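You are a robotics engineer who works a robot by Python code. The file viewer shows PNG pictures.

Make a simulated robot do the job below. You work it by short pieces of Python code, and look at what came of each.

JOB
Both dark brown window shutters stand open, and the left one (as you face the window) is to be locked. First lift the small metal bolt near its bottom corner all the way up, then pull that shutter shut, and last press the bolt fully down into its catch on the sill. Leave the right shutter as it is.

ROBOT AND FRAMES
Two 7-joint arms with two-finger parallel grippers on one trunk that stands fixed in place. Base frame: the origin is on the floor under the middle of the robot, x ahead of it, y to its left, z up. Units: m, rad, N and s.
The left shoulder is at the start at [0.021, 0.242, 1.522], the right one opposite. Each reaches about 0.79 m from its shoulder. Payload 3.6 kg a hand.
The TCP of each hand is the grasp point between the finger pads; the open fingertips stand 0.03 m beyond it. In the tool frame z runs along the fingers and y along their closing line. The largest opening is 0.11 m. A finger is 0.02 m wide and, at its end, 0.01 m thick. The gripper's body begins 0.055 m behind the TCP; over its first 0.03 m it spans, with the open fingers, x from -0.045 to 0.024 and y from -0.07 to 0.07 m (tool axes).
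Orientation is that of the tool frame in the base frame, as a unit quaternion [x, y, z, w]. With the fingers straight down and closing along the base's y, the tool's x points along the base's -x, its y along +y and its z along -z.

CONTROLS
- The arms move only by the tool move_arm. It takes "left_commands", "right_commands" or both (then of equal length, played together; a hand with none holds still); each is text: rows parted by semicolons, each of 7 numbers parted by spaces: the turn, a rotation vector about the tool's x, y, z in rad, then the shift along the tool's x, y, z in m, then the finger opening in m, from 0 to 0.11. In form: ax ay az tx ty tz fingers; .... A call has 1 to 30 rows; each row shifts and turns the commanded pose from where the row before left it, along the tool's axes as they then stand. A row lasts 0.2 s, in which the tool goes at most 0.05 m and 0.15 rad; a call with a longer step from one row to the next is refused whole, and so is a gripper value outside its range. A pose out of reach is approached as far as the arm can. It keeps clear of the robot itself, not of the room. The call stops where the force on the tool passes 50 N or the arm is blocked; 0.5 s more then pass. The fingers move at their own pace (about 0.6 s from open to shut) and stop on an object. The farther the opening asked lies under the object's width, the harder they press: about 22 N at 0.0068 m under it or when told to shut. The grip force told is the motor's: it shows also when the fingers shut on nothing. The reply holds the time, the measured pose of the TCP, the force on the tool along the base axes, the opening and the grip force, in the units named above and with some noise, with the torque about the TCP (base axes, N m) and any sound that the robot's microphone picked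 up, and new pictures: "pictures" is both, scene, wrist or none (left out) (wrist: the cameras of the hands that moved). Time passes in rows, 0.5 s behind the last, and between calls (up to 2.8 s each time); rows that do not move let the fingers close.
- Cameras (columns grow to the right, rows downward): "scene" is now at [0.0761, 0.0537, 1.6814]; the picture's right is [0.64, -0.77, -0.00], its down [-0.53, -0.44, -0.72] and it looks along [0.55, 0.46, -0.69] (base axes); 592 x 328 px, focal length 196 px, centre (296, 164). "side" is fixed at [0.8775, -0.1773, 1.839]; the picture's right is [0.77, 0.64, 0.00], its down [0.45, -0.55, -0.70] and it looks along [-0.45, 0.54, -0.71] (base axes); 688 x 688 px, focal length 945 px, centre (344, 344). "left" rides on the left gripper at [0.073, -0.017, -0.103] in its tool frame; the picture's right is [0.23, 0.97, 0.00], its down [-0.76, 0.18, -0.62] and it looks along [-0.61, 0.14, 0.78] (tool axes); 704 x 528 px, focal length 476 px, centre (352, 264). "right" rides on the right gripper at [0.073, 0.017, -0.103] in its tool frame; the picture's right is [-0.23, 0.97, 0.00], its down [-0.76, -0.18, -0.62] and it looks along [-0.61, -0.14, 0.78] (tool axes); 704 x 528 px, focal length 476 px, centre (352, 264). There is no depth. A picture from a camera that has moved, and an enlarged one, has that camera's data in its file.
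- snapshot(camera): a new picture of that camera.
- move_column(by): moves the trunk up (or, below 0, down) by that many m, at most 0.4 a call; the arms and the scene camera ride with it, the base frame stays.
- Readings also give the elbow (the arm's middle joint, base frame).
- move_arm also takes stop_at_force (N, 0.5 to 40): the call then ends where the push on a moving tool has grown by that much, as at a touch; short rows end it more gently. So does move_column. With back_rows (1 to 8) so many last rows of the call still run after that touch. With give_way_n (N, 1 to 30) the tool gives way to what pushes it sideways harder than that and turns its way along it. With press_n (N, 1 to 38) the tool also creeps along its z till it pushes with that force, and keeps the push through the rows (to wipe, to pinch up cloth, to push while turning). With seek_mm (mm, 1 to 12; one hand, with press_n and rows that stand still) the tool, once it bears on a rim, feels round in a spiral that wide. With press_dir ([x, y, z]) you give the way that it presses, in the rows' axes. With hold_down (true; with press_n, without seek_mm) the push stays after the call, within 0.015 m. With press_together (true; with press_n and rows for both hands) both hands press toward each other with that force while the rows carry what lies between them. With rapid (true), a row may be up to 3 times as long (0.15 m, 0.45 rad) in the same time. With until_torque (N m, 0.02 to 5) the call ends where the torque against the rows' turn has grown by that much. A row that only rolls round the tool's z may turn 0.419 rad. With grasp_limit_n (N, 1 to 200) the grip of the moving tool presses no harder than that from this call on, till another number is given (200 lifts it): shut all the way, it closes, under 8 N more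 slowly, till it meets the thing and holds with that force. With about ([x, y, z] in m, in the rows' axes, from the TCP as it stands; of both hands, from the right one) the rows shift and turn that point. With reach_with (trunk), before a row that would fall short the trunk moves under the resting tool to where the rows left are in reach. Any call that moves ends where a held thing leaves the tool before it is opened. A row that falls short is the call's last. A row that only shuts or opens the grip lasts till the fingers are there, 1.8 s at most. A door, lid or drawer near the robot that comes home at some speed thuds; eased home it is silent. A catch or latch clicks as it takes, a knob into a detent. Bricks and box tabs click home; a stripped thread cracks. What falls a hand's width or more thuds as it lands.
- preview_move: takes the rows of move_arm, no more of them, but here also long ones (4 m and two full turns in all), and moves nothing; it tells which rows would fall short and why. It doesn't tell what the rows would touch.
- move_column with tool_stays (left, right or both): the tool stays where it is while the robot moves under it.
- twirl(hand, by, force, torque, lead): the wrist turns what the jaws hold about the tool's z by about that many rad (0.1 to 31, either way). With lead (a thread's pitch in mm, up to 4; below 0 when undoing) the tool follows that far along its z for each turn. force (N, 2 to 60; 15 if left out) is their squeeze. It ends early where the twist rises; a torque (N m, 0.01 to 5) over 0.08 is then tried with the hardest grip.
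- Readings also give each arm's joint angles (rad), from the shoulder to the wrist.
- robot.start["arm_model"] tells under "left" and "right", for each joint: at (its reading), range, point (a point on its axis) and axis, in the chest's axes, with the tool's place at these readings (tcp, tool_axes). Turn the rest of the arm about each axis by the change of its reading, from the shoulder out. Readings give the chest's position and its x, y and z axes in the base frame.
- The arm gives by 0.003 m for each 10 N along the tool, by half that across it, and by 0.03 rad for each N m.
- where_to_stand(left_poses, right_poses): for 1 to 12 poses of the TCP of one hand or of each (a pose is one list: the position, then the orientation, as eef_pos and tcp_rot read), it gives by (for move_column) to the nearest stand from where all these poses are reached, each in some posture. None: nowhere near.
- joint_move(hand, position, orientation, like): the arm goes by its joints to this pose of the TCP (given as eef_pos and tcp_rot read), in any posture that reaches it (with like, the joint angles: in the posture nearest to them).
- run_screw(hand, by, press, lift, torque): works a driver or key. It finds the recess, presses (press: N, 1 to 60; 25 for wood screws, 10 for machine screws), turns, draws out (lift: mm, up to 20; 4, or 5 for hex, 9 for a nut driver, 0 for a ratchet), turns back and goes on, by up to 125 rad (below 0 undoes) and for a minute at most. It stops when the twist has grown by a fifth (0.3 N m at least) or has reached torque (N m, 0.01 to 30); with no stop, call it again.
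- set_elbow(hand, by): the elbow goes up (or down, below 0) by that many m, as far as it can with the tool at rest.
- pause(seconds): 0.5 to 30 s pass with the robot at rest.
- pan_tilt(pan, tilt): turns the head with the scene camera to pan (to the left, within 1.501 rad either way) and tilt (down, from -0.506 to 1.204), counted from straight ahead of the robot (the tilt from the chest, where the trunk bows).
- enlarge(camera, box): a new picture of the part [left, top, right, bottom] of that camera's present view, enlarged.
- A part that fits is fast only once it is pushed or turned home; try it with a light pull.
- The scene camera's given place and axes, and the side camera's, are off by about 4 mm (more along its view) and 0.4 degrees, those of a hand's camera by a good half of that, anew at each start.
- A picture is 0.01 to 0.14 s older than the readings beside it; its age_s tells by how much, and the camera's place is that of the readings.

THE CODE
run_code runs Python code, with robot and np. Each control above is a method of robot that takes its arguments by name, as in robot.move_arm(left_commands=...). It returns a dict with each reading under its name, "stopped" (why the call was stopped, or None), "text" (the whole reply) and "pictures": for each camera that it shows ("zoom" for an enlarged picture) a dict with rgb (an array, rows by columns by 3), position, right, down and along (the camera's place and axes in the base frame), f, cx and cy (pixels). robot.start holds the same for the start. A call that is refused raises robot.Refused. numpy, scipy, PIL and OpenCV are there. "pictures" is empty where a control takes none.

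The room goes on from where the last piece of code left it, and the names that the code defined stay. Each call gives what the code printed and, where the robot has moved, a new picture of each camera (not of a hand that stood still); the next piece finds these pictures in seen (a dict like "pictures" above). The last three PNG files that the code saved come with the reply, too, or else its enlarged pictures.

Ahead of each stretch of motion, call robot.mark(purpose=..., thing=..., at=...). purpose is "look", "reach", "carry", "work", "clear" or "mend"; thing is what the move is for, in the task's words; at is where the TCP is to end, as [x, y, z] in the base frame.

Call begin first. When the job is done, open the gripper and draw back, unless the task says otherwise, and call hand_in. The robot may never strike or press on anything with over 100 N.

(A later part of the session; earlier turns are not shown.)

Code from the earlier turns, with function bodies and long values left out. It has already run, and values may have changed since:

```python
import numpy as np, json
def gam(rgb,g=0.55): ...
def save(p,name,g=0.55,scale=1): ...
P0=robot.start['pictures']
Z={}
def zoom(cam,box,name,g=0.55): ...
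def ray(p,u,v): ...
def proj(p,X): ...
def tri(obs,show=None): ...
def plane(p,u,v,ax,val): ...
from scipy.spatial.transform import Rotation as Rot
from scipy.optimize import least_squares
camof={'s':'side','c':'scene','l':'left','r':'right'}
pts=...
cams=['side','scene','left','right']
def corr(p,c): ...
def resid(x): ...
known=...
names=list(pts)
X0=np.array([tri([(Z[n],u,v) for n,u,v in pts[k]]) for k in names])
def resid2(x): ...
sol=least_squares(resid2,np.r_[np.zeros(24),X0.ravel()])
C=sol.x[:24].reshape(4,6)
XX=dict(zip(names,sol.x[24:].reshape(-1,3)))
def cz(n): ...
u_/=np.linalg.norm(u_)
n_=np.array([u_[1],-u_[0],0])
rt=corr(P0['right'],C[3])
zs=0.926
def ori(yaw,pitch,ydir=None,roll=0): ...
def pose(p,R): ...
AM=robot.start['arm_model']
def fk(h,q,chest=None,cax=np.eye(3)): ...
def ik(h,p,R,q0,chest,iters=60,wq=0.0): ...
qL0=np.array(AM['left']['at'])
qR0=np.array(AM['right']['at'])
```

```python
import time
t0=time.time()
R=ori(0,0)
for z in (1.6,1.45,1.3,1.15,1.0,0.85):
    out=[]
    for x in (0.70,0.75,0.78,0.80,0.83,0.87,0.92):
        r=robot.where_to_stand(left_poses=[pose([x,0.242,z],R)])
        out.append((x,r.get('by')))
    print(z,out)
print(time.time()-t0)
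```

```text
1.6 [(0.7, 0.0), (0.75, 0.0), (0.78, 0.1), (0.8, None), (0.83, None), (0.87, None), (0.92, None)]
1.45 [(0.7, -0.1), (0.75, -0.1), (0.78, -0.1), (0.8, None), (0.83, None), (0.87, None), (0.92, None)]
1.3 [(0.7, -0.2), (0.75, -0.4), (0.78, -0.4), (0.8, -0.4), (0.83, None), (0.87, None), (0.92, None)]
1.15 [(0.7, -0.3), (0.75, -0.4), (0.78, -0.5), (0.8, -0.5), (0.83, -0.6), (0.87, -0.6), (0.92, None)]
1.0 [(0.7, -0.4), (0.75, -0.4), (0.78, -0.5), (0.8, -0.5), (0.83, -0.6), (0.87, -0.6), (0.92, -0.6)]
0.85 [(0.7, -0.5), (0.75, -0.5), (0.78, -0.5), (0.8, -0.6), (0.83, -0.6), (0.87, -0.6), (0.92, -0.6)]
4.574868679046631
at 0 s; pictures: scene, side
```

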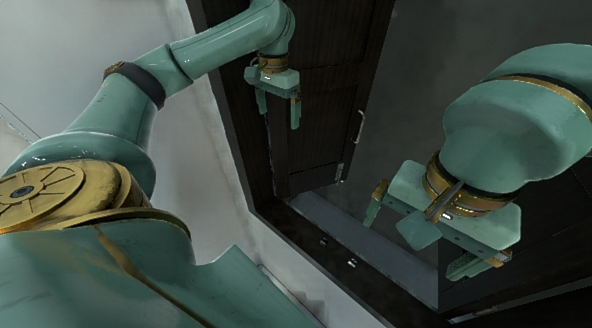

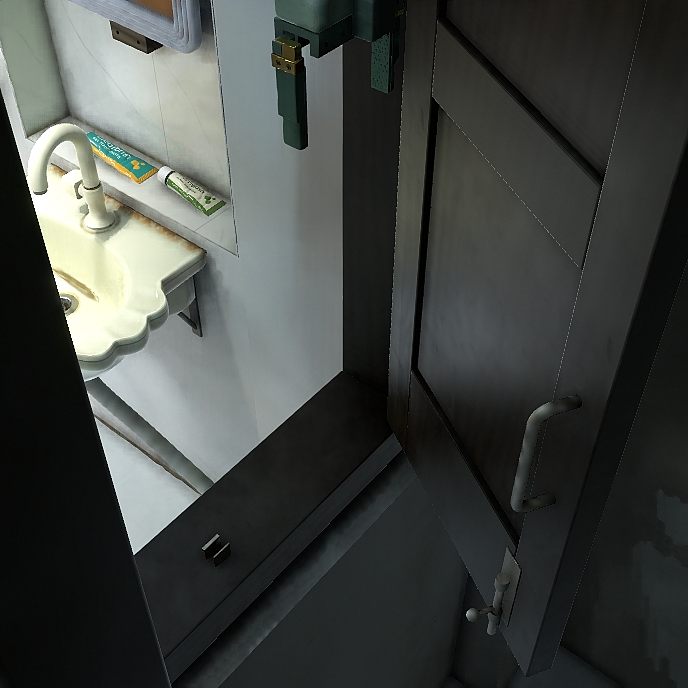

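```python
from scipy.spatial.transform import Slerp
up=np.array([0,0,1.])
def cur(r,h): return np.array(r[h+'_eef_pos']),Rot.from_quat(r[h+'_tcp_rot']).as_matrix()
def rows_from(poses,p,R):
    out=[]
    for p2,R2,g in poses:
        rv=Rot.from_matrix(R.T@R2).as_rotvec();t=R.T@(p2-p)
        out.append(' '.join('%.5f'%v for v in [*rv,*t,g]));p,R=p2,R2
    return '; '.join(out)
def stepmax(poses,p,R):
    a=b=0
    for p2,R2,g in poses:
        a=max(a,np.linalg.norm(p2-p));b=max(b,Rot.from_matrix(R.T@R2).magnitude());p,R=p2,R2
    return round(a,4),round(b,4)
def bez(P,s):
    P=[np.array(x,float) for x in P]
    while len(P)>1: P=[a*(1-s)+b*s for a,b in zip(P[:-1],P[1:])]
    return P[0]
def ease(s,a=0.25):
    v=1/(1-a)
    return v*s*s/(2*a) if s<a else (1-v*(1-s)**2/(2*a) if s>1-a else v*(s-a/2))
def path(P,R0,R1,g0,g1,N,rs=lambda s:s):
    sl=Slerp([0,1],Rot.from_matrix([R0,R1]));out=[]
    for i in range(1,N+1):
        s=min(1,ease(i/N));out.append((bez(P,s),sl(float(np.clip(rs(s),0,1))).as_matrix(),g0+(g1-g0)*s))
    return out
def knobR(yaw,pitch,n):
    z=ori(yaw,pitch)[:,2];x=n-z*(n@z);x/=np.linalg.norm(x)
    return np.c_[x,np.cross(z,x),z]
def handpts(p,R,g,h='left'):
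    L=[]
    for sx in(-1,1):
        for sy in(-1,1):
            L+=[[sx*0.01,sy*(g/2+0.01),0.03],[sx*0.014,sy*(g/2+0.025),-0.05]]
            for z in(-0.055,-0.11): L+=[[sx*0.026,sy*0.062,z],[-0.045,sy*0.025,z]]
            for z in(-0.085,-0.135): L+=[[0.08+sx*0.022,(-0.017 if h=='left' else 0.017)+sy*0.022,z]]
    return np.array(L)@R.T+p
shb=XX['shb'];K=XX['knob'].copy()
Rk=knobR(20,30,n_);print(Rk)
pG=K-0.022*Rk[:,2];pPre=pG-0.06*Rk[:,2]
DZ=0.24
pL,RL=cur(robot.start,'left')
p1=pPre+[0,0,DZ]
pa=path([pL,pL+[-0.02,-0.09,-0.01],p1-[0.08,0,-0.04],p1],RL,Rk,0.11,0.04,22,rs=lambda s:(s-0.06)/0.94)
print(stepmax(pa,pL,RL))
q=qL0.copy();ch=np.array([0.0022,0.0007,1.5216])
for p,R,g in pa:
    q,e=ik('left',p,R,q,ch);Ps=fk('left',q,ch)[2]
    print(p,q.round(2),round(e,4),'elbow',Ps[3].round(3),'clear',round(((handpts(p,R,g)-shb)@n_).min(),3),round((Ps[5]-shb)@n_,3))
r=robot.preview_move(left_commands=rows_from(pa,pL,RL));print(r)
```

```text
[[ 0.0541 -0.5786  0.8138]
 [-0.8952  0.3329  0.2962]
 [-0.4423 -0.7445 -0.5   ]]
(np.float64(0.0222), 0.1085)
[0.4113 0.394  1.4219] [ 1.5   1.18 -1.19  1.76  2.52 -2.41  1.5 ] 0.0 elbow [0.167 0.52  1.522] clear -0.009 0.068
[0.4105 0.3896 1.4213] [ 1.5   1.17 -1.19  1.77  2.52 -2.41  1.51] 0.0 elbow [0.168 0.519 1.522] clear -0.004 0.072
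[0.4098 0.3824 1.4199] [ 1.5   1.17 -1.19  1.79  2.52 -2.4   1.53] 0.0001 elbow [0.17  0.518 1.522] clear 0.004 0.078
[0.4099 0.3726 1.4172] [ 1.46  1.17 -1.16  1.83  2.47 -2.35  1.56] 0.0 elbow [0.169 0.519 1.518] clear 0.015 0.088
[0.4118 0.3605 1.4126] [ 1.41  1.17 -1.11  1.88  2.38 -2.26  1.61] 0.0 elbow [0.167 0.52  1.512] clear 0.028 0.1
[0.4166 0.3469 1.4056] [ 1.35  1.17 -1.07  1.94  2.27 -2.16  1.66] 0.0 elbow [0.166 0.52  1.504] clear 0.043 0.114
[0.4241 0.3338 1.397 ] [ 1.3   1.16 -1.04  1.98  2.15 -2.05  1.72] 0.0 elbow [0.167 0.519 1.497] clear 0.055 0.127
[0.4338 0.3216 1.3871] [ 1.25  1.15 -1.02  2.02  2.01 -1.96  1.79] 0.0 elbow [0.169 0.517 1.489] clear 0.065 0.139
[0.4455 0.3104 1.3762] [ 1.2   1.13 -1.02  2.04  1.87 -1.88  1.86] 0.0 elbow [0.173 0.513 1.48 ] clear 0.073 0.15
[0.4589 0.3001 1.3645] [ 1.15  1.1  -1.02  2.05  1.73 -1.8   1.94] 0.0 elbow [0.179 0.508 1.469] clear 0.081 0.16
[0.4737 0.2908 1.3522] [ 1.11  1.06 -1.03  2.05  1.58 -1.74  2.03] 0.0 elbow [0.185 0.502 1.458] clear 0.087 0.169
[0.4896 0.2825 1.3396] [ 1.07  1.01 -1.04  2.04  1.43 -1.69  2.12] 0.0 elbow [0.192 0.493 1.445] clear 0.09 0.178
[0.5062 0.2752 1.3269] [ 1.03  0.96 -1.05  2.01  1.28 -1.65  2.21] 0.0 elbow [0.2   0.484 1.432] clear 0.09 0.185
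[0.5235 0.2689 1.3144] [ 0.99  0.91 -1.06  1.96  1.13 -1.62  2.3 ] 0.0 elbow [0.207 0.472 1.418] clear 0.088 0.192
[0.5409 0.2637 1.3022] [ 0.96  0.85 -1.06  1.91  0.98 -1.59  2.39] 0.0 elbow [0.214 0.459 1.404] clear 0.085 0.198
[0.5583 0.2595 1.2906] [ 0.92  0.78 -1.06  1.84  0.84 -1.56  2.48] 0.0 elbow [0.221 0.444 1.39 ] clear 0.082 0.204
[0.5749 0.2565 1.28  ] [ 0.9   0.72 -1.06  1.77  0.71 -1.54  2.56] 0.0 elbow [0.227 0.429 1.376] clear 0.077 0.208
[0.5884 0.2548 1.272 ] [ 0.87  0.66 -1.05  1.7   0.6  -1.52  2.63] 0.0 elbow [0.231 0.415 1.365] clear 0.072 0.211
[0.5984 0.254  1.2663] [ 0.86  0.62 -1.04  1.64  0.52 -1.51  2.68] 0.0 elbow [0.234 0.403 1.357] clear 0.068 0.213
[0.6054 0.2537 1.2626] [ 0.84  0.59 -1.03  1.6   0.46 -1.5   2.71] 0.0 elbow [0.236 0.394 1.352] clear 0.065 0.215
[0.6094 0.2536 1.2605] [ 0.84  0.57 -1.02  1.57  0.43 -1.49  2.73] 0.0 elbow [0.237 0.389 1.349] clear 0.063 0.216
[0.6108 0.2536 1.2598] [ 0.84  0.56 -1.02  1.56  0.41 -1.49  2.74] 0.0 elbow [0.238 0.387 1.348] clear 0.063 0.216
{'stopped': None, 'text': 'every row is in reach', 'every row is in reach': '', 'pictures': {}}
at 0 s; pictures: scene, side
```

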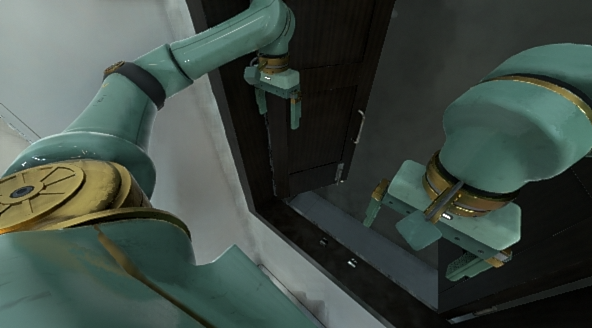

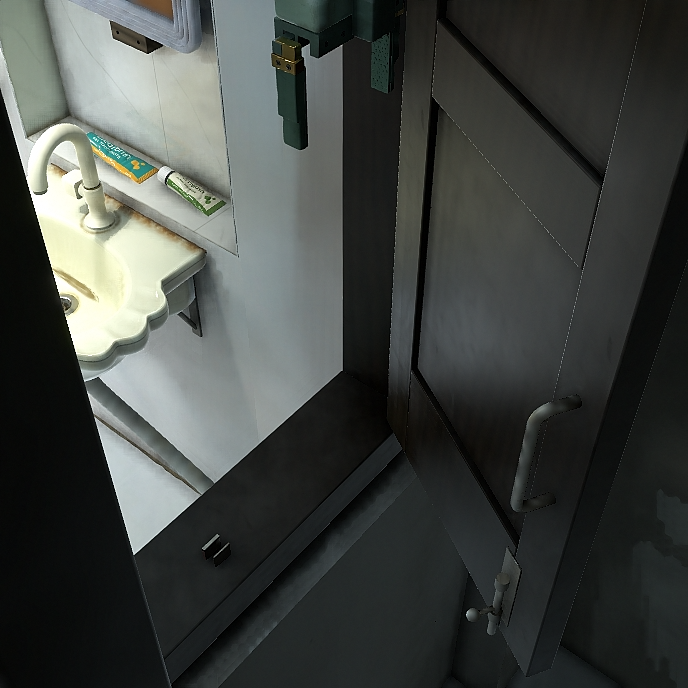

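```python
def show(r,h='left'):
    print('stopped:',r['stopped'],'| t',r['time'])
    for k in r:
        if k.startswith(h) or k.startswith('chest') or 'sound' in k: print(' ',k,r[k])
pa=path([pL,pL+[-0.02,-0.09,-0.01],p1-[0.08,0,-0.04],p1],RL,Rk,0.11,0.04,19,rs=lambda s:(s-0.06)/0.94)
robot.mark(purpose='reach',thing='bolt of the left shutter',at=[float(v) for v in pG])
r=robot.move_arm(left_commands=rows_from(pa,pL,RL),pictures='both');print(r['text'])
PA=r['pictures'];rA=r
```

```text
time: 4.3
left_eef_pos: [0.6115, 0.2546, 1.2582]
left_tcp_rot: [-0.553, 0.667, -0.169, 0.47]
left_force: [-0.2, -0.3, -0.1]
left_torque: [0.0, 0.02, 0.0]
left_grip_width: 0.0418
left_gripper_force: 0.2
left_joint angles: [0.853, 0.572, -1.042, 1.566, 0.422, -1.485, 2.761]
left_elbow: [0.236, 0.3907, 1.3471]
right_eef_pos: [0.2861, 0.0092, 1.4086]
right_tcp_rot: [0.0, 1.0, 0.0, 0.0]
right_force: [-0.7, -0.5, -0.3]
right_torque: [0.03, -0.01, 0.0]
right_grip_width: 0.1101
right_gripper_force: 0.1
right_joint angles: [2.421, 0.066, -2.07, 2.011, -1.136, 1.136, -1.974]
right_elbow: [0.2383, -0.2376, 1.7481]
left joints allow a turn about the tool's z of: [6.283, -1.222]
trunk travel left (down, up): [-0.635, 0.128]
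chest position: [0.0022, 0.0006, 1.5221]
chest axes: [[1.0, 0.0, -0.0042], [0.0, 1.0, -0.0001], [0.0042, 0.0001, 1.0]]
head pan, tilt: [0.698, 0.764]
at 4 s; pictures: scene, left, side
```

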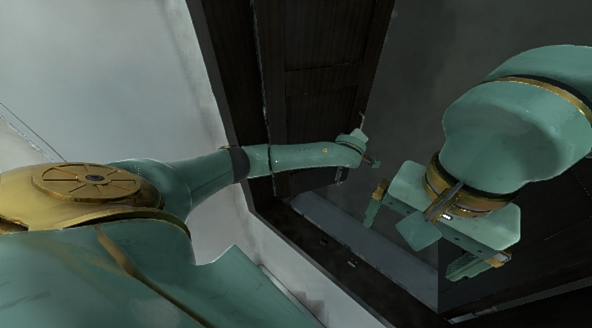

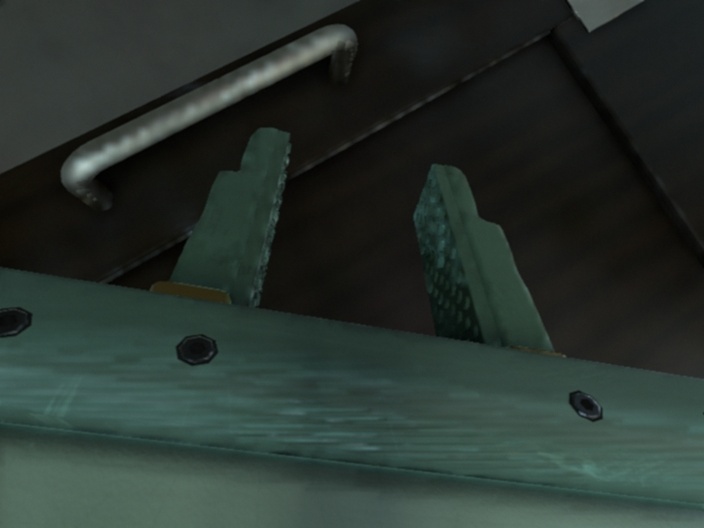

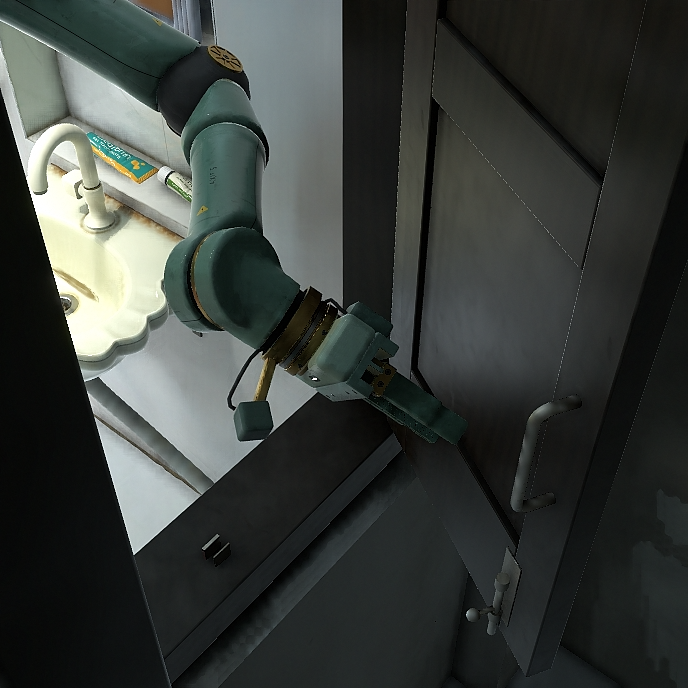

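```python
la=PA['left']
for k in('hT','hB'): print(k,proj(la,XX[k]),proj(la,XX[k]+0.035*n_))
tri([(la,97,197),(cz('s_handle'),484,101)],'hT');tri([(la,339,74),(cz('s_handle'),357,577)],'hB')
zoom('side',[360,340,490,470],'s_fingA')
r=robot.move_column(by=-DZ);print(r['text']);rB=r
```

```text
hT [105.3269 209.4564] [ 72.6107 183.1163]
hB [339.5141  87.3491] [351.6267  43.6322]
hT [0.7226 0.2907 1.3208] [0.0023 0.0023]
hB [0.7214 0.2909 1.1982] [0.003 0.003]
s_fingA {'position': array([ 0.8775, -0.1773,  1.839 ]), 'right': array([0.7719, 0.6358, 0.    ]), 'down': array([ 0.4509, -0.5474, -0.705 ]), 'along': array([-0.4482,  0.5441, -0.7092]), 'f': 5001.9, 'cx': -84.7, 'cy': 21.2, 'age_s': 0.106, 'rgb': (688, 688, 3)}
time: 7.0
left_eef_pos: [0.6056, 0.2532, 1.1419]
left_tcp_rot: [-0.551, 0.666, -0.171, 0.473]
left_force: [0.7, 0.3, 0.4]
left_torque: [0.03, 0.03, 0.0]
left_grip_width: 0.0418
left_gripper_force: 0.1
left_joint angles: [0.569, 0.323, -0.532, 1.573, 0.155, -1.414, 2.342]
left_elbow: [0.208, 0.3291, 1.1679]
right_eef_pos: [0.278, 0.01, 1.2953]
right_tcp_rot: [0.0, 1.0, 0.0, 0.003]
right_force: [-0.3, -0.3, 0.6]
right_torque: [0.0, 0.02, 0.01]
right_grip_width: 0.1101
right_gripper_force: 0.0
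right_joint angles: [2.285, 0.129, -1.943, 2.032, -1.361, 1.285, -1.874]
right_elbow: [0.2732, -0.2556, 1.6013]
the right forearm leant on something, up to 38 N
trunk travel left (down, up): [-0.524, 0.239]
chest position: [-0.0002, 0.0013, 1.4107]
chest axes: [[0.9999, -0.0001, -0.0154], [0.0001, 1.0, -0.0003], [0.0154, 0.0002, 0.9999]]
head pan, tilt: [0.698, 0.764]
hardest press of base, trunk or arm so far: 32 N
stops so far: 1
stopped: the arm was blocked (right forearm on something outside, ahead, 1.59 m up); the commanded pose is now the measured one
at 7 s; hardest press of base, trunk or arm so far: 32 N; pictures: scene, right, left, side, s_fingA.png
```

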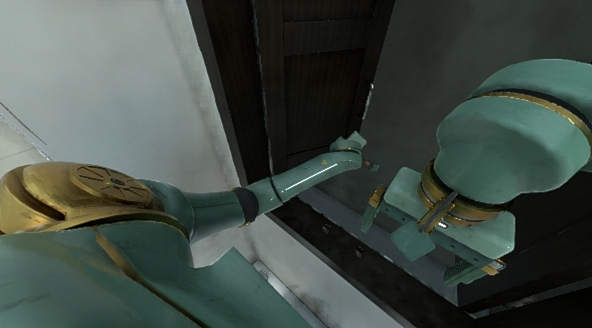

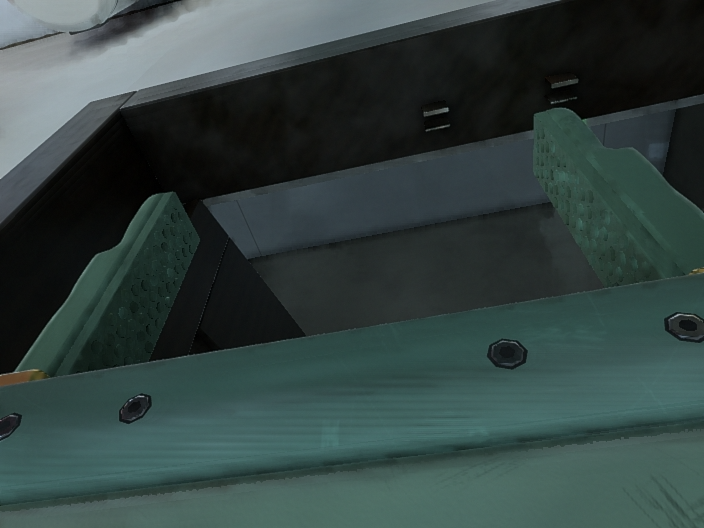

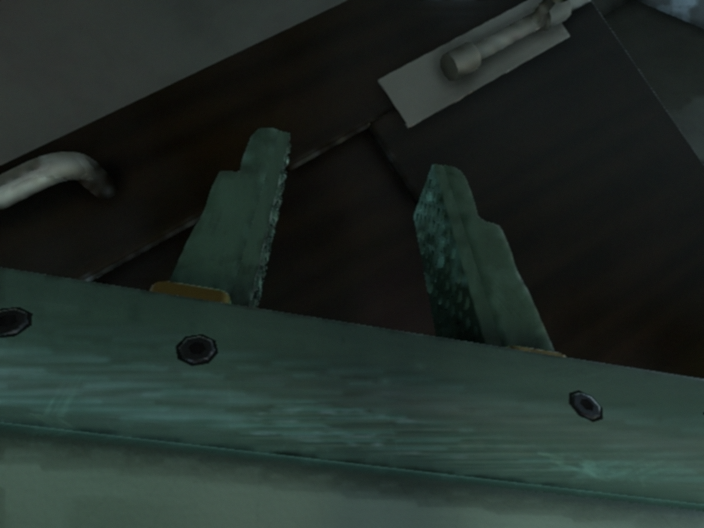

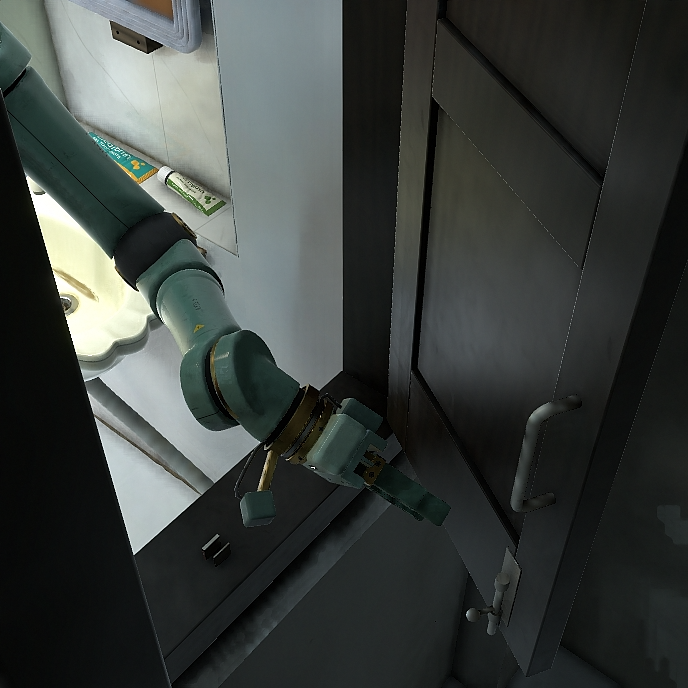

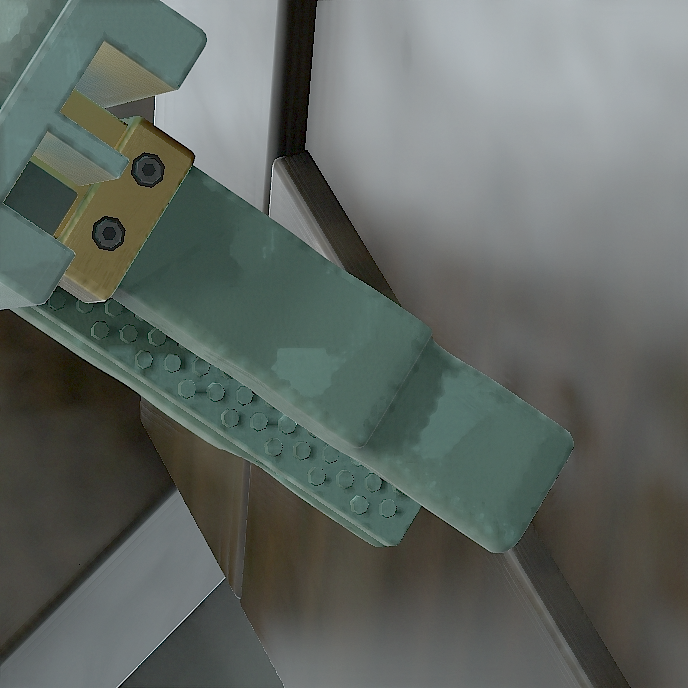

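```python
PB=dict(seen)
robot.mark(purpose='look',thing='right elbow at the window frame',at=[float(v) for v in rB['right_eef_pos']])
r=robot.pan_tilt(pan=-0.9,tilt=0.25);print(r['text']);rC=r
PC=r['pictures'];save(PC['scene'],'a.png',0.6,2)
for X in ([0.328,-0.243,1.2],[0.328,-0.243,1.4],[0.328,-0.243,1.6],r['right_elbow']): print(X,2*proj(PC['scene'],X))
```

```text
time: 9.0
left_eef_pos: [0.6055, 0.2531, 1.1419]
left_tcp_rot: [-0.551, 0.666, -0.171, 0.473]
left_force: [0.4, 0.1, -0.6]
left_torque: [0.01, 0.01, 0.0]
left_grip_width: 0.0418
left_gripper_force: 0.0
left_joint angles: [0.569, 0.323, -0.532, 1.573, 0.155, -1.412, 2.344]
left_elbow: [0.208, 0.3291, 1.1679]
right_eef_pos: [0.2779, 0.01, 1.2952]
right_tcp_rot: [0.0, 1.0, 0.0, 0.003]
right_force: [0.4, 0.0, 0.4]
right_torque: [-0.04, 0.03, -0.02]
right_grip_width: 0.1101
right_gripper_force: 0.1
right_joint angles: [2.283, 0.129, -1.943, 2.032, -1.361, 1.283, -1.873]
right_elbow: [0.2732, -0.2556, 1.6013]
the right forearm leant on something, up to 32 N
trunk travel left (down, up): [-0.524, 0.239]
chest position: [-0.0004, 0.0012, 1.411]
chest axes: [[0.9999, -0.0001, -0.0153], [0.0001, 1.0, -0.0002], [0.0153, 0.0002, 0.9999]]
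head pan, tilt: [-0.901, 0.25]
hardest press of base, trunk or arm so far: 32 N
stops so far: 1
[0.328, -0.243, 1.2] [495.3096 666.321 ]
[0.328, -0.243, 1.4] [480.3211 490.3038]
[0.328, -0.243, 1.6] [460.2517 254.617 ]
[0.2732, -0.2556, 1.6013] [523.5171 254.5752]
at 9 s; hardest press of base, trunk or arm so far: 32 N; pictures: scene, side, a.png
```

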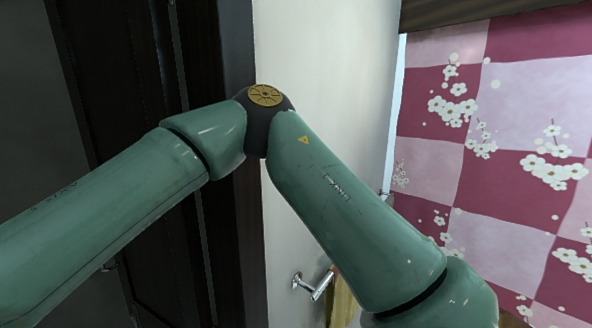

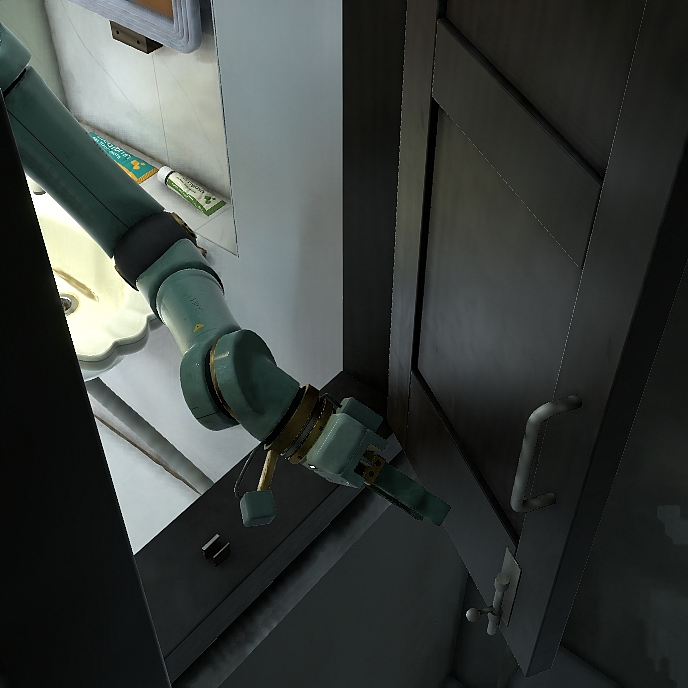

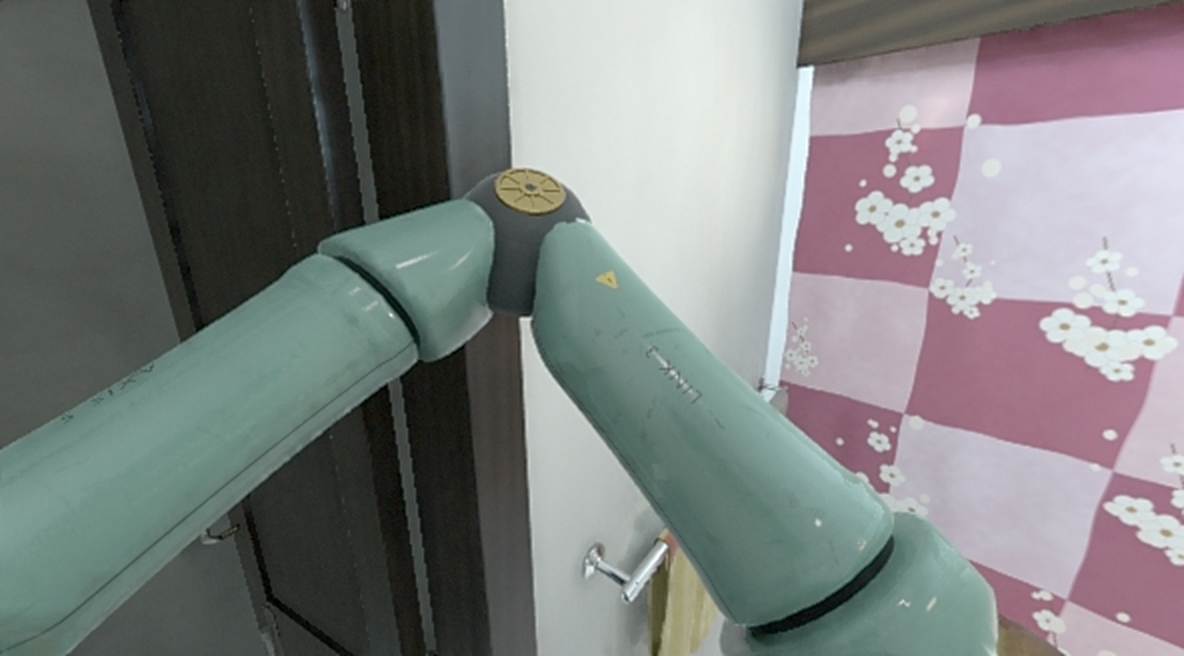

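```python
def chest(r): return np.array(r['chest position']),np.array(r['chest axes']).T
def ik(h,p,R,q0,ch,iters=60):
    rg=np.array(AM[h]['range']);q=np.array(q0,float)
    for it in range(iters):
        t,Rt,Ps,Ax=fk(h,q,*ch)
        e=np.r_[p-t,0.3*Rot.from_matrix(R@Rt.T).as_rotvec()]
        if np.linalg.norm(e)<2e-4: break
        J=np.r_[np.cross(Ax,t-Ps).T,0.3*Ax.T]
        mid=rg.mean(1);hw=(rg[:,1]-rg[:,0])/2
        W=np.diag(np.clip(1-((q-mid)/hw)**6,0.02,1))
        dq=W@J.T@np.linalg.solve(J@W@J.T+1e-4*np.eye(6),e)
        dq*=min(1,0.3/np.abs(dq).max())
        q=np.clip(q+dq,rg[:,0]+0.02,rg[:,1]-0.02)
    return q,np.linalg.norm(e)
def sim(h,poses,q,ch,every=1):
    for i,(p,R,g) in enumerate(poses):
        q,e=ik(h,p,R,q,ch);Ps=fk(h,q,*ch)[2]
        if i%every==0 or i==len(poses)-1: print(p,q.round(2),round(e,4),'elbow',Ps[3].round(3),'wrist',Ps[5].round(3))
    return q
pR,RR=cur(rC,'right');ch=chest(rC)
print(fk('right',rC['right_joint angles'],*ch)[2])
pr=path([pR,np.array([0.245,-0.07,1.315])],RR,RR,0.11,0.11,6)
sim('right',pr,rC['right_joint angles'],ch)
print(robot.preview_move(right_commands=rows_from(pr,pR,RR))['text'])
pL,RL=cur(rC,'left')
for yaw,pitch in[(20,30),(15,32),(10,32)]:
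    R=knobR(yaw,pitch,n_);g=K-0.022*R[:,2]
    pa=path([pL,g-0.05*R[:,2]],RL,R,0.04,0.04,6)+[(g,R,0.04)]
    sim('left',pa,rC['left_joint angles'],ch,5)
    print(yaw,pitch,robot.preview_move(left_commands=rows_from(pa,pL,RL))['text'])
```

```text
[[ 0.0191 -0.1728  1.4109]
 [ 0.0191 -0.2408  1.4109]
 [ 0.0903 -0.2529  1.4706]
 [ 0.2657 -0.2541  1.6038]
 [ 0.2855 -0.1639  1.575 ]
 [ 0.2763  0.0093  1.4841]
 [ 0.2767  0.0092  1.4291]]
[0.2755 0.0041 1.2967] [ 2.29  0.15 -1.94  2.05 -1.36  1.28 -1.87] 0.0001 elbow [ 0.264 -0.259  1.606] wrist [0.274 0.004 1.487]
[ 0.2688 -0.0122  1.3007] [ 2.31  0.2  -1.94  2.11 -1.36  1.28 -1.87] 0.0 elbow [ 0.259 -0.276  1.61 ] wrist [ 0.268 -0.012  1.491]
[ 0.2614 -0.03    1.3051] [ 2.34  0.26 -1.94  2.17 -1.36  1.29 -1.86] 0.0 elbow [ 0.252 -0.294  1.614] wrist [ 0.26  -0.03   1.495]
[ 0.2541 -0.0478  1.3095] [ 2.36  0.32 -1.95  2.23 -1.36  1.29 -1.87] 0.0 elbow [ 0.244 -0.312  1.617] wrist [ 0.253 -0.048  1.5  ]
[ 0.2474 -0.0641  1.3135] [ 2.38  0.37 -1.95  2.29 -1.36  1.3  -1.88] 0.0 elbow [ 0.237 -0.33   1.618] wrist [ 0.246 -0.064  1.504]
[ 0.245 -0.07   1.315] [ 2.39  0.39 -1.95  2.31 -1.36  1.31 -1.88] 0.0001 elbow [ 0.234 -0.336  1.619] wrist [ 0.244 -0.07   1.505]
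every row is in reach
[0.6065 0.2534 1.1325] [ 0.57  0.32 -0.55  1.54  0.13 -1.38  2.35] 0.0 elbow [0.199 0.327 1.168] wrist [0.451 0.198 1.226]
[0.6189 0.2566 1.0148] [ 0.57  0.26 -0.65  1.12 -0.16 -0.99  2.5 ] 0.0 elbow [0.2   0.306 1.163] wrist [0.464 0.2   1.11 ]
[0.6596 0.2714 0.9898] [ 0.75  0.16 -0.7   0.67 -0.32 -0.72  2.58] 0.0001 elbow [0.244 0.275 1.195] wrist [0.505 0.215 1.085]
20 30 every row is in reach
[0.6065 0.2538 1.1326] [ 0.57  0.32 -0.54  1.54  0.14 -1.37  2.35] 0.0 elbow [0.198 0.328 1.169] wrist [0.451 0.199 1.227]
[0.6185 0.2621 1.017 ] [ 0.57  0.32 -0.65  1.17 -0.04 -0.93  2.41] 0.0 elbow [0.197 0.324 1.166] wrist [0.463 0.22  1.118]
[0.6595 0.2731 0.9905] [ 0.74  0.22 -0.71  0.74 -0.18 -0.66  2.44] 0.0001 elbow [0.24  0.291 1.194] wrist [0.504 0.231 1.091]
15 32 every row is in reach
[0.6064 0.2542 1.1326] [ 0.57  0.33 -0.54  1.54  0.14 -1.37  2.35] 0.0 elbow [0.198 0.329 1.169] wrist [0.451 0.2   1.227]
[0.6174 0.2673 1.017 ] [ 0.55  0.37 -0.66  1.2   0.02 -0.84  2.36] 0.0 elbow [0.191 0.338 1.167] wrist [0.459 0.239 1.118]
[0.6591 0.2747 0.9905] [ 0.72  0.25 -0.71  0.77 -0.1  -0.57  2.36] 0.0 elbow [0.235 0.303 1.192] wrist [0.5   0.247 1.091]
10 32 every row is in reach
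at 9 s; hardest press of base, trunk or arm so far: 32 N; pictures: scene, side
```

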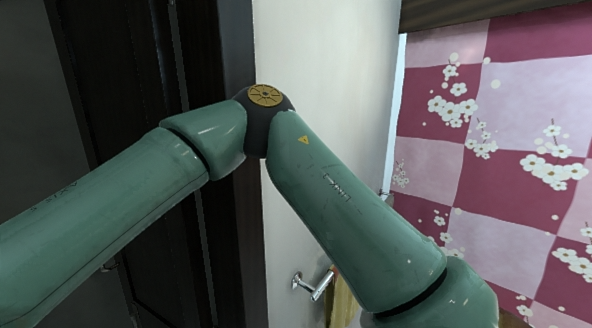

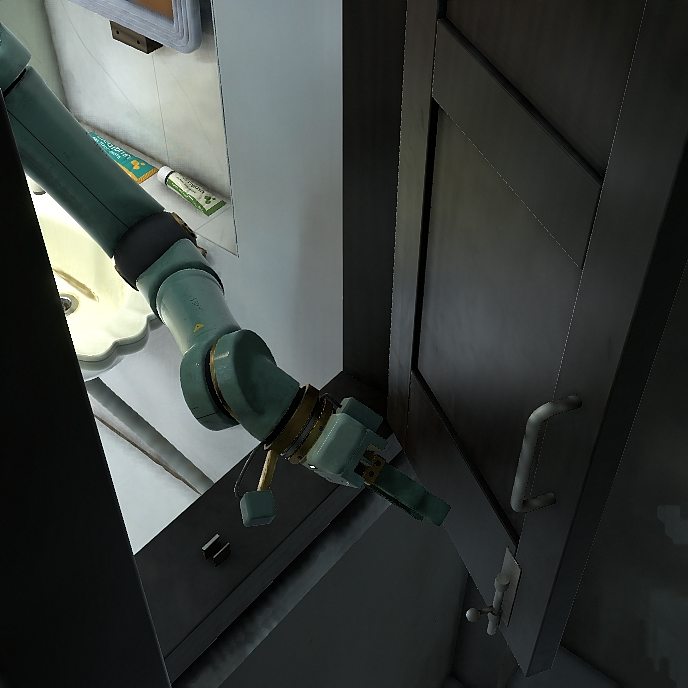

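```python
eR=np.array([0.245,-0.07,1.33])
pr=path([pR,np.array([0.25,0.0,1.32]),eR],RR,RR,0.11,0.11,6)
sim('right',pr,rC['right_joint angles'],ch)
pv=robot.preview_move(right_commands=rows_from(pr,pR,RR))['text'];print(pv)
assert pv.startswith('every')
robot.mark(purpose='mend',thing='right elbow off the window frame',at=eR.tolist())
r=robot.move_arm(right_commands=rows_from(pr,pR,RR));print(r['text']);rD=r
```

```text
[0.2739 0.0082 1.2988] [ 2.29  0.14 -1.93  2.04 -1.35  1.29 -1.87] 0.0001 elbow [ 0.263 -0.256  1.607] wrist [0.273 0.008 1.489]
[ 0.2642 -0.0002  1.3078] [ 2.32  0.17 -1.91  2.08 -1.34  1.3  -1.86] 0.0 elbow [ 0.257 -0.266  1.613] wrist [ 0.263 -0.     1.498]
[ 0.2557 -0.015   1.3163] [ 2.35  0.22 -1.9   2.14 -1.33  1.31 -1.86] 0.0 elbow [ 0.25  -0.282  1.619] wrist [ 0.255 -0.015  1.506]
[ 0.2495 -0.0357  1.3233] [ 2.38  0.29 -1.9   2.2  -1.33  1.33 -1.88] 0.0 elbow [ 0.242 -0.304  1.622] wrist [ 0.248 -0.036  1.513]
[ 0.2459 -0.06    1.3284] [ 2.4   0.37 -1.91  2.26 -1.33  1.35 -1.91] 0.0 elbow [ 0.232 -0.329  1.623] wrist [ 0.245 -0.06   1.518]
[ 0.245 -0.07   1.33 ] [ 2.41  0.41 -1.92  2.29 -1.33  1.36 -1.92] 0.0 elbow [ 0.228 -0.34   1.623] wrist [ 0.244 -0.07   1.52 ]
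every row is in reach
time: 10.3
left_eef_pos: [0.6064, 0.2544, 1.1416]
left_tcp_rot: [-0.552, 0.666, -0.17, 0.472]
left_force: [-0.2, 0.2, -0.8]
left_torque: [0.01, 0.0, 0.01]
left_grip_width: 0.0418
left_gripper_force: 0.0
left_joint angles: [0.569, 0.323, -0.532, 1.571, 0.154, -1.41, 2.344]
left_elbow: [0.2025, 0.3284, 1.1676]
right_eef_pos: [0.2791, 0.0088, 1.2946]
right_tcp_rot: [0.0, 1.0, 0.0, 0.003]
right_force: [0.6, -0.6, 0.0]
right_torque: [0.04, -0.03, 0.01]
right_grip_width: 0.1101
right_gripper_force: 0.1
right_joint angles: [2.293, 0.131, -1.943, 2.037, -1.354, 1.279, -1.873]
right_elbow: [0.2698, -0.2566, 1.6038]
right joints allow a turn about the tool's z of: [5.585, -1.047]
the right forearm leant on something, up to 42 N
trunk travel left (down, up): [-0.524, 0.239]
chest position: [0.0024, 0.0015, 1.4116]
chest axes: [[0.9999, 0.0, -0.0163], [0.0, 1.0, -0.0003], [0.0163, 0.0003, 0.9999]]
head pan, tilt: [-0.901, 0.25]
hardest press of base, trunk or arm so far: 34 N
stops so far: 2
stopped in row 2 (right hand): the arm was blocked (forearm on something outside); the commanded pose is now the measured one
at 10 s; hardest press of base, trunk or arm so far: 34 N; pictures: scene, side
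```

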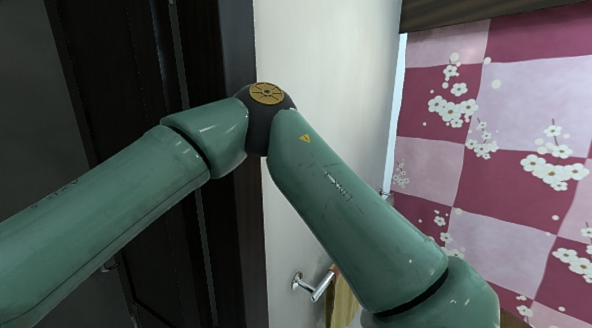

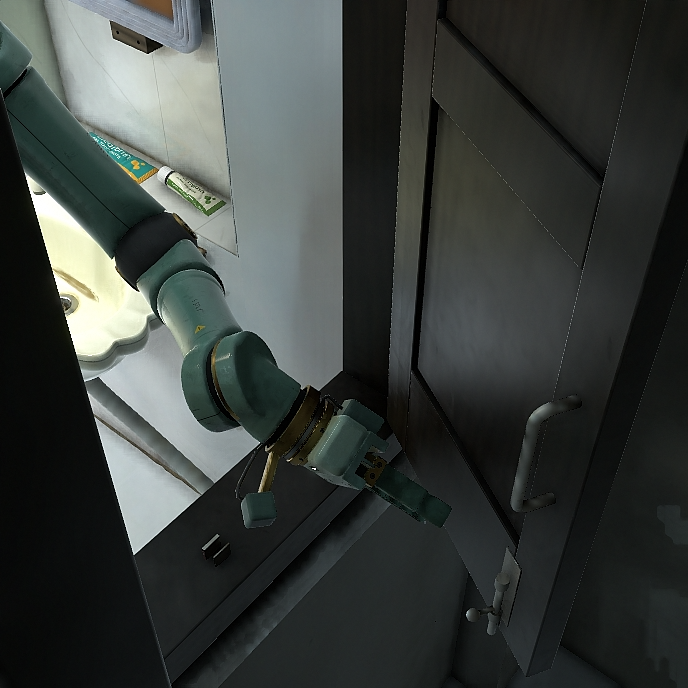

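```python
robot.mark(purpose='mend',thing='right elbow off the window frame',at=[float(v) for v in rD['right_eef_pos']])
r=robot.set_elbow(hand='right',by=0.05);print(r['text']);rD=r
```

```text
time: 11.1
left_eef_pos: [0.6063, 0.2545, 1.1413]
left_tcp_rot: [-0.552, 0.666, -0.17, 0.472]
left_force: [-0.8, 0.0, 0.4]
left_torque: [0.0, 0.0, 0.02]
left_grip_width: 0.0418
left_gripper_force: 0.0
left_joint angles: [0.569, 0.323, -0.532, 1.571, 0.154, -1.41, 2.344]
left_elbow: [0.2025, 0.3284, 1.1676]
right_eef_pos: [0.2792, 0.0089, 1.2946]
right_tcp_rot: [0.0, 1.0, 0.0, 0.003]
right_force: [0.4, -1.5, 0.5]
right_torque: [0.0, 0.03, 0.01]
right_grip_width: 0.1101
right_gripper_force: 0.1
right_joint angles: [2.293, 0.131, -1.943, 2.037, -1.354, 1.279, -1.873]
right_elbow: [0.2698, -0.2566, 1.6038]
the right forearm leant on something, up to 25 N
trunk travel left (down, up): [-0.524, 0.239]
chest position: [0.0024, 0.0015, 1.4115]
chest axes: [[0.9999, -0.0001, -0.0164], [0.0001, 1.0, -0.0003], [0.0164, 0.0003, 0.9999]]
head pan, tilt: [-0.901, 0.25]
hardest press of base, trunk or arm so far: 34 N
stops so far: 2
at 11 s; hardest press of base, trunk or arm so far: 34 N; pictures: scene, side
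```

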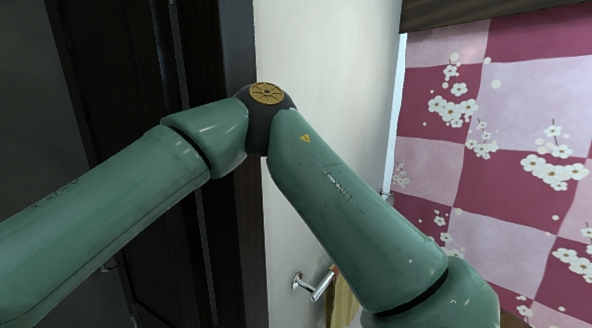

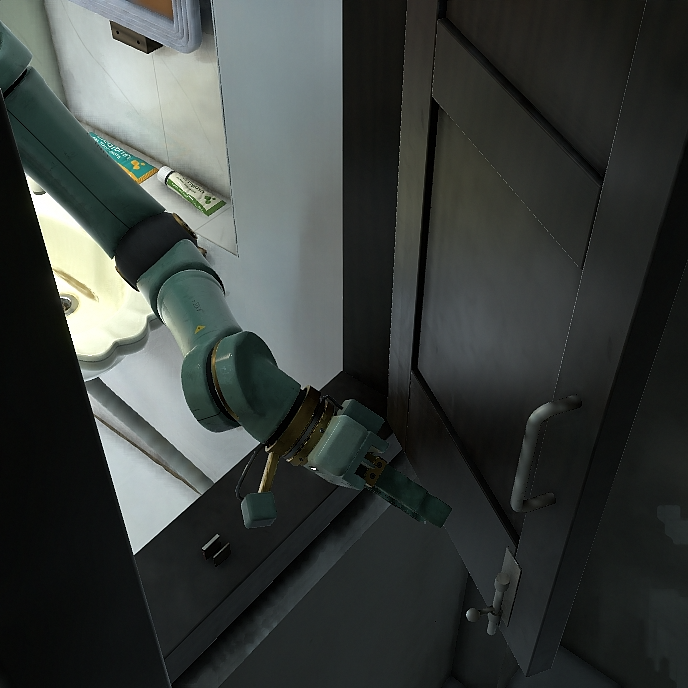

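```python
ch=chest(rD);qn=np.array(rD['right_joint angles']);pR,RR=cur(rD,'right')
eR=np.array([0.26,-0.035,1.325])
qt,e=ik('right',eR,RR,qR0,ch);print(qt,e)
t,Rt,Ps,Ax=fk('right',qn,*ch)
cp=np.array([0.328,-0.243,1.59])
Jc=np.cross(Ax,cp-Ps).T;Jc[:,4:]=0
print('contact point velocity',Jc@(qt-qn))
J=np.r_[np.cross(Ax,t-Ps).T,Ax.T];print(Jc@np.linalg.pinv(J))
for s in np.linspace(0,1,6):
    t,Rt,Ps,Ax=fk('right',qn+s*(qt-qn),*ch);print(t,Ps[3],Ps[4],Ps[5])
```

```text
[ 2.5314  0.224  -2.0545  2.1783 -1.127   1.1672 -1.9791] 0.0001010659631492023
contact point velocity [-0.0424 -0.0343  0.0646]
[[ 0.2055  0.1299 -0.3062  0.0302  0.0929  0.0093]
 [-0.2403  1.0031 -0.2389 -0.2185 -0.0736 -0.0062]
 [-0.1985 -0.0556  0.5677 -0.084  -0.1304 -0.0162]]
[0.2791 0.0088 1.2964] [ 0.2668 -0.2544  1.6065] [ 0.2866 -0.1642  1.5776] [0.2777 0.0088 1.4864]
[ 0.2759 -0.0006  1.3023] [ 0.2574 -0.2604  1.6173] [ 0.2789 -0.1711  1.5873] [0.2745 0.0001 1.4923]
[ 0.2725 -0.0097  1.3082] [ 0.2474 -0.2665  1.6275] [ 0.2708 -0.1779  1.5965] [ 0.2711 -0.0086  1.4982]
[ 0.2686 -0.0185  1.3139] [ 0.2369 -0.2725  1.6372] [ 0.2621 -0.1848  1.6053] [ 0.2673 -0.0174  1.5039]
[ 0.2644 -0.0269  1.3195] [ 0.2259 -0.2786  1.6462] [ 0.2531 -0.1917  1.6137] [ 0.2632 -0.0262  1.5095]
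[ 0.2599 -0.035   1.325 ] [ 0.2145 -0.2846  1.6547] [ 0.2436 -0.1986  1.6215] [ 0.2588 -0.035   1.515 ]
at 11 s; hardest press of base, trunk or arm so far: 34 N; pictures: none, as the robot has not moved
```

```python
eR=np.array([0.262,-0.008,1.335])
qt,e=ik('right',eR,RR,qR0,ch);print(qt,e,Jc@(qt-qn))
robot.mark(purpose='mend',thing='right elbow off the window frame',at=eR.tolist())
try:
    r=robot.joint_move(hand='right',position=eR.tolist(),orientation=Rot.from_matrix(RR).as_quat().tolist(),like=qt.tolist());print(r['text']);rD=r
except robot.Refused as ex: print('refused',ex)
```

```text
[ 2.5243  0.1541 -2.0119  2.0898 -1.096   1.2056 -1.9927] 3.760133484941933e-05 [-0.0406 -0.0104  0.0666]
time: 11.9
left_eef_pos: [0.6082, 0.2536, 1.1404]
left_tcp_rot: [-0.552, 0.667, -0.17, 0.471]
left_force: [-0.7, 0.2, -0.8]
left_torque: [0.01, -0.01, 0.01]
left_grip_width: 0.0418
left_gripper_force: 0.1
left_joint angles: [0.569, 0.323, -0.532, 1.573, 0.154, -1.41, 2.344]
left_elbow: [0.2025, 0.3284, 1.1676]
right_eef_pos: [0.279, 0.0066, 1.2982]
right_tcp_rot: [0.001, 1.0, 0.0, 0.003]
right_force: [0.3, 0.0, 0.3]
right_torque: [0.02, 0.03, 0.0]
right_grip_width: 0.1101
right_gripper_force: 0.1
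right_joint angles: [2.307, 0.134, -1.944, 2.042, -1.339, 1.278, -1.876]
right_elbow: [0.2706, -0.2573, 1.6088]
the right forearm leant on something, up to 31 N
trunk travel left (down, up): [-0.524, 0.239]
chest position: [0.0041, 0.0002, 1.4101]
chest axes: [[0.9998, 0.0001, -0.0181], [-0.0001, 1.0, -0.0003], [0.0181, 0.0003, 0.9998]]
head pan, tilt: [-0.901, 0.25]
hardest press of base, trunk or arm so far: 34 N
stops so far: 3
stopped (right hand): the arm was blocked (forearm on something outside); the commanded pose is now the measured one
at 12 s; hardest press of base, trunk or arm so far: 34 N; pictures: scene, side
```

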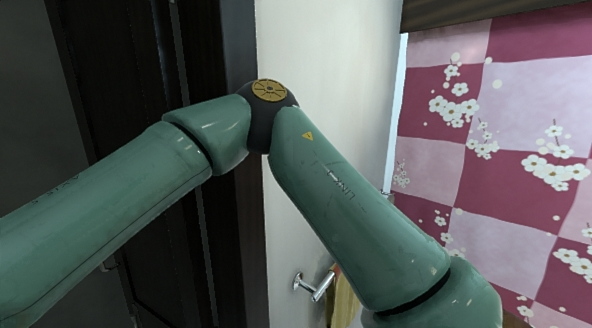

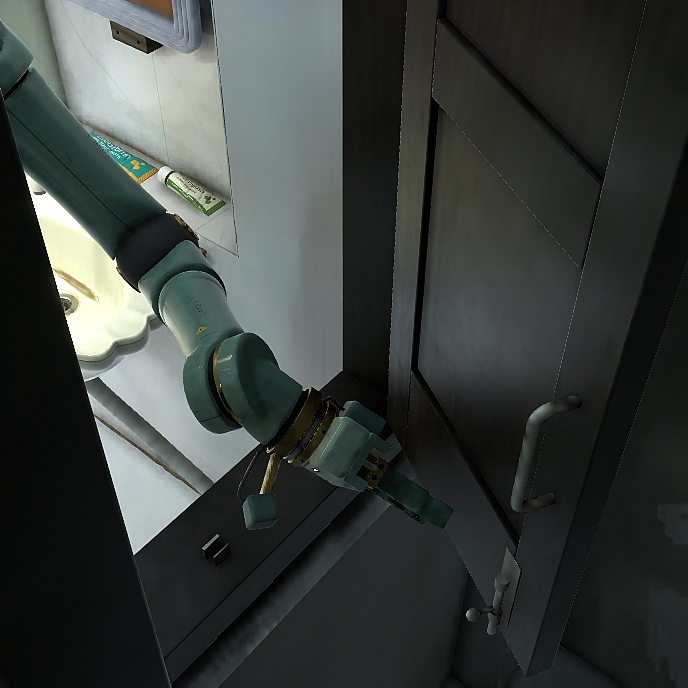

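```python
ch=chest(rD);pR,RR=cur(rD,'right')
Ry=lambda a:Rot.from_rotvec([0,a,0]).as_matrix()
pr=[(pR+[-0.026,-0.006,0.04],Ry(-0.06)@RR,0.11),(pR+[-0.03,-0.025,0.055],Ry(-0.08)@RR,0.11),(pR+[-0.03,-0.037,0.058],Ry(-0.08)@RR,0.11)]
print(stepmax(pr,pR,RR));sim('right',pr,rD['right_joint angles'],ch)
pv=robot.preview_move(right_commands=rows_from(pr,pR,RR))['text'];print(pv)
assert pv.startswith('every')
robot.mark(purpose='mend',thing='right elbow off the window frame',at=pr[-1][0].tolist())
r=robot.move_arm(right_commands=rows_from(pr,pR,RR));print(r['text']);rD=r
```

```text
(np.float64(0.0481), 0.06)
[0.253  0.0006 1.3382] [ 2.42  0.17 -1.86  2.12 -1.3   1.33 -1.83] 0.0001 elbow [ 0.239 -0.268  1.636] wrist [0.24  0.001 1.528]
[ 0.249  -0.0184  1.3532] [ 2.47  0.24 -1.84  2.17 -1.3   1.36 -1.86] 0.0 elbow [ 0.227 -0.29   1.644] wrist [ 0.233 -0.018  1.542]
[ 0.249  -0.0304  1.3562] [ 2.48  0.28 -1.85  2.19 -1.3   1.37 -1.88] 0.0 elbow [ 0.223 -0.302  1.644] wrist [ 0.233 -0.03   1.545]
every row is in reach
time: 13.1
left_eef_pos: [0.6107, 0.2529, 1.1386]
left_tcp_rot: [-0.552, 0.667, -0.17, 0.471]
left_force: [0.2, -0.2, 0.5]
left_torque: [0.0, -0.01, 0.01]
left_grip_width: 0.0418
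left_gripper_force: 0.1
left_joint angles: [0.569, 0.323, -0.532, 1.571, 0.154, -1.41, 2.342]
left_elbow: [0.2025, 0.3284, 1.1676]
right_eef_pos: [0.2533, -0.0313, 1.3541]
right_tcp_rot: [0.0, 0.999, 0.002, 0.04]
right_force: [-0.3, -0.8, 0.7]
right_torque: [-0.02, 0.0, 0.0]
right_grip_width: 0.1101
right_gripper_force: 0.0
right_joint angles: [2.464, 0.29, -1.845, 2.194, -1.307, 1.374, -1.874]
right_elbow: [0.2315, -0.3033, 1.6438]
right joints allow a turn about the tool's z of: [5.236, -1.047]
the right forearm leant on something, up to 15 N
trunk travel left (down, up): [-0.524, 0.239]
chest position: [0.0065, 0.0002, 1.4112]
chest axes: [[0.9998, 0.0, -0.0205], [0.0, 1.0, -0.0003], [0.0205, 0.0003, 0.9998]]
head pan, tilt: [-0.901, 0.25]
hardest press of base, trunk or arm so far: 34 N
stops so far: 3
at 13 s; hardest press of base, trunk or arm so far: 34 N; pictures: scene, right, side
```

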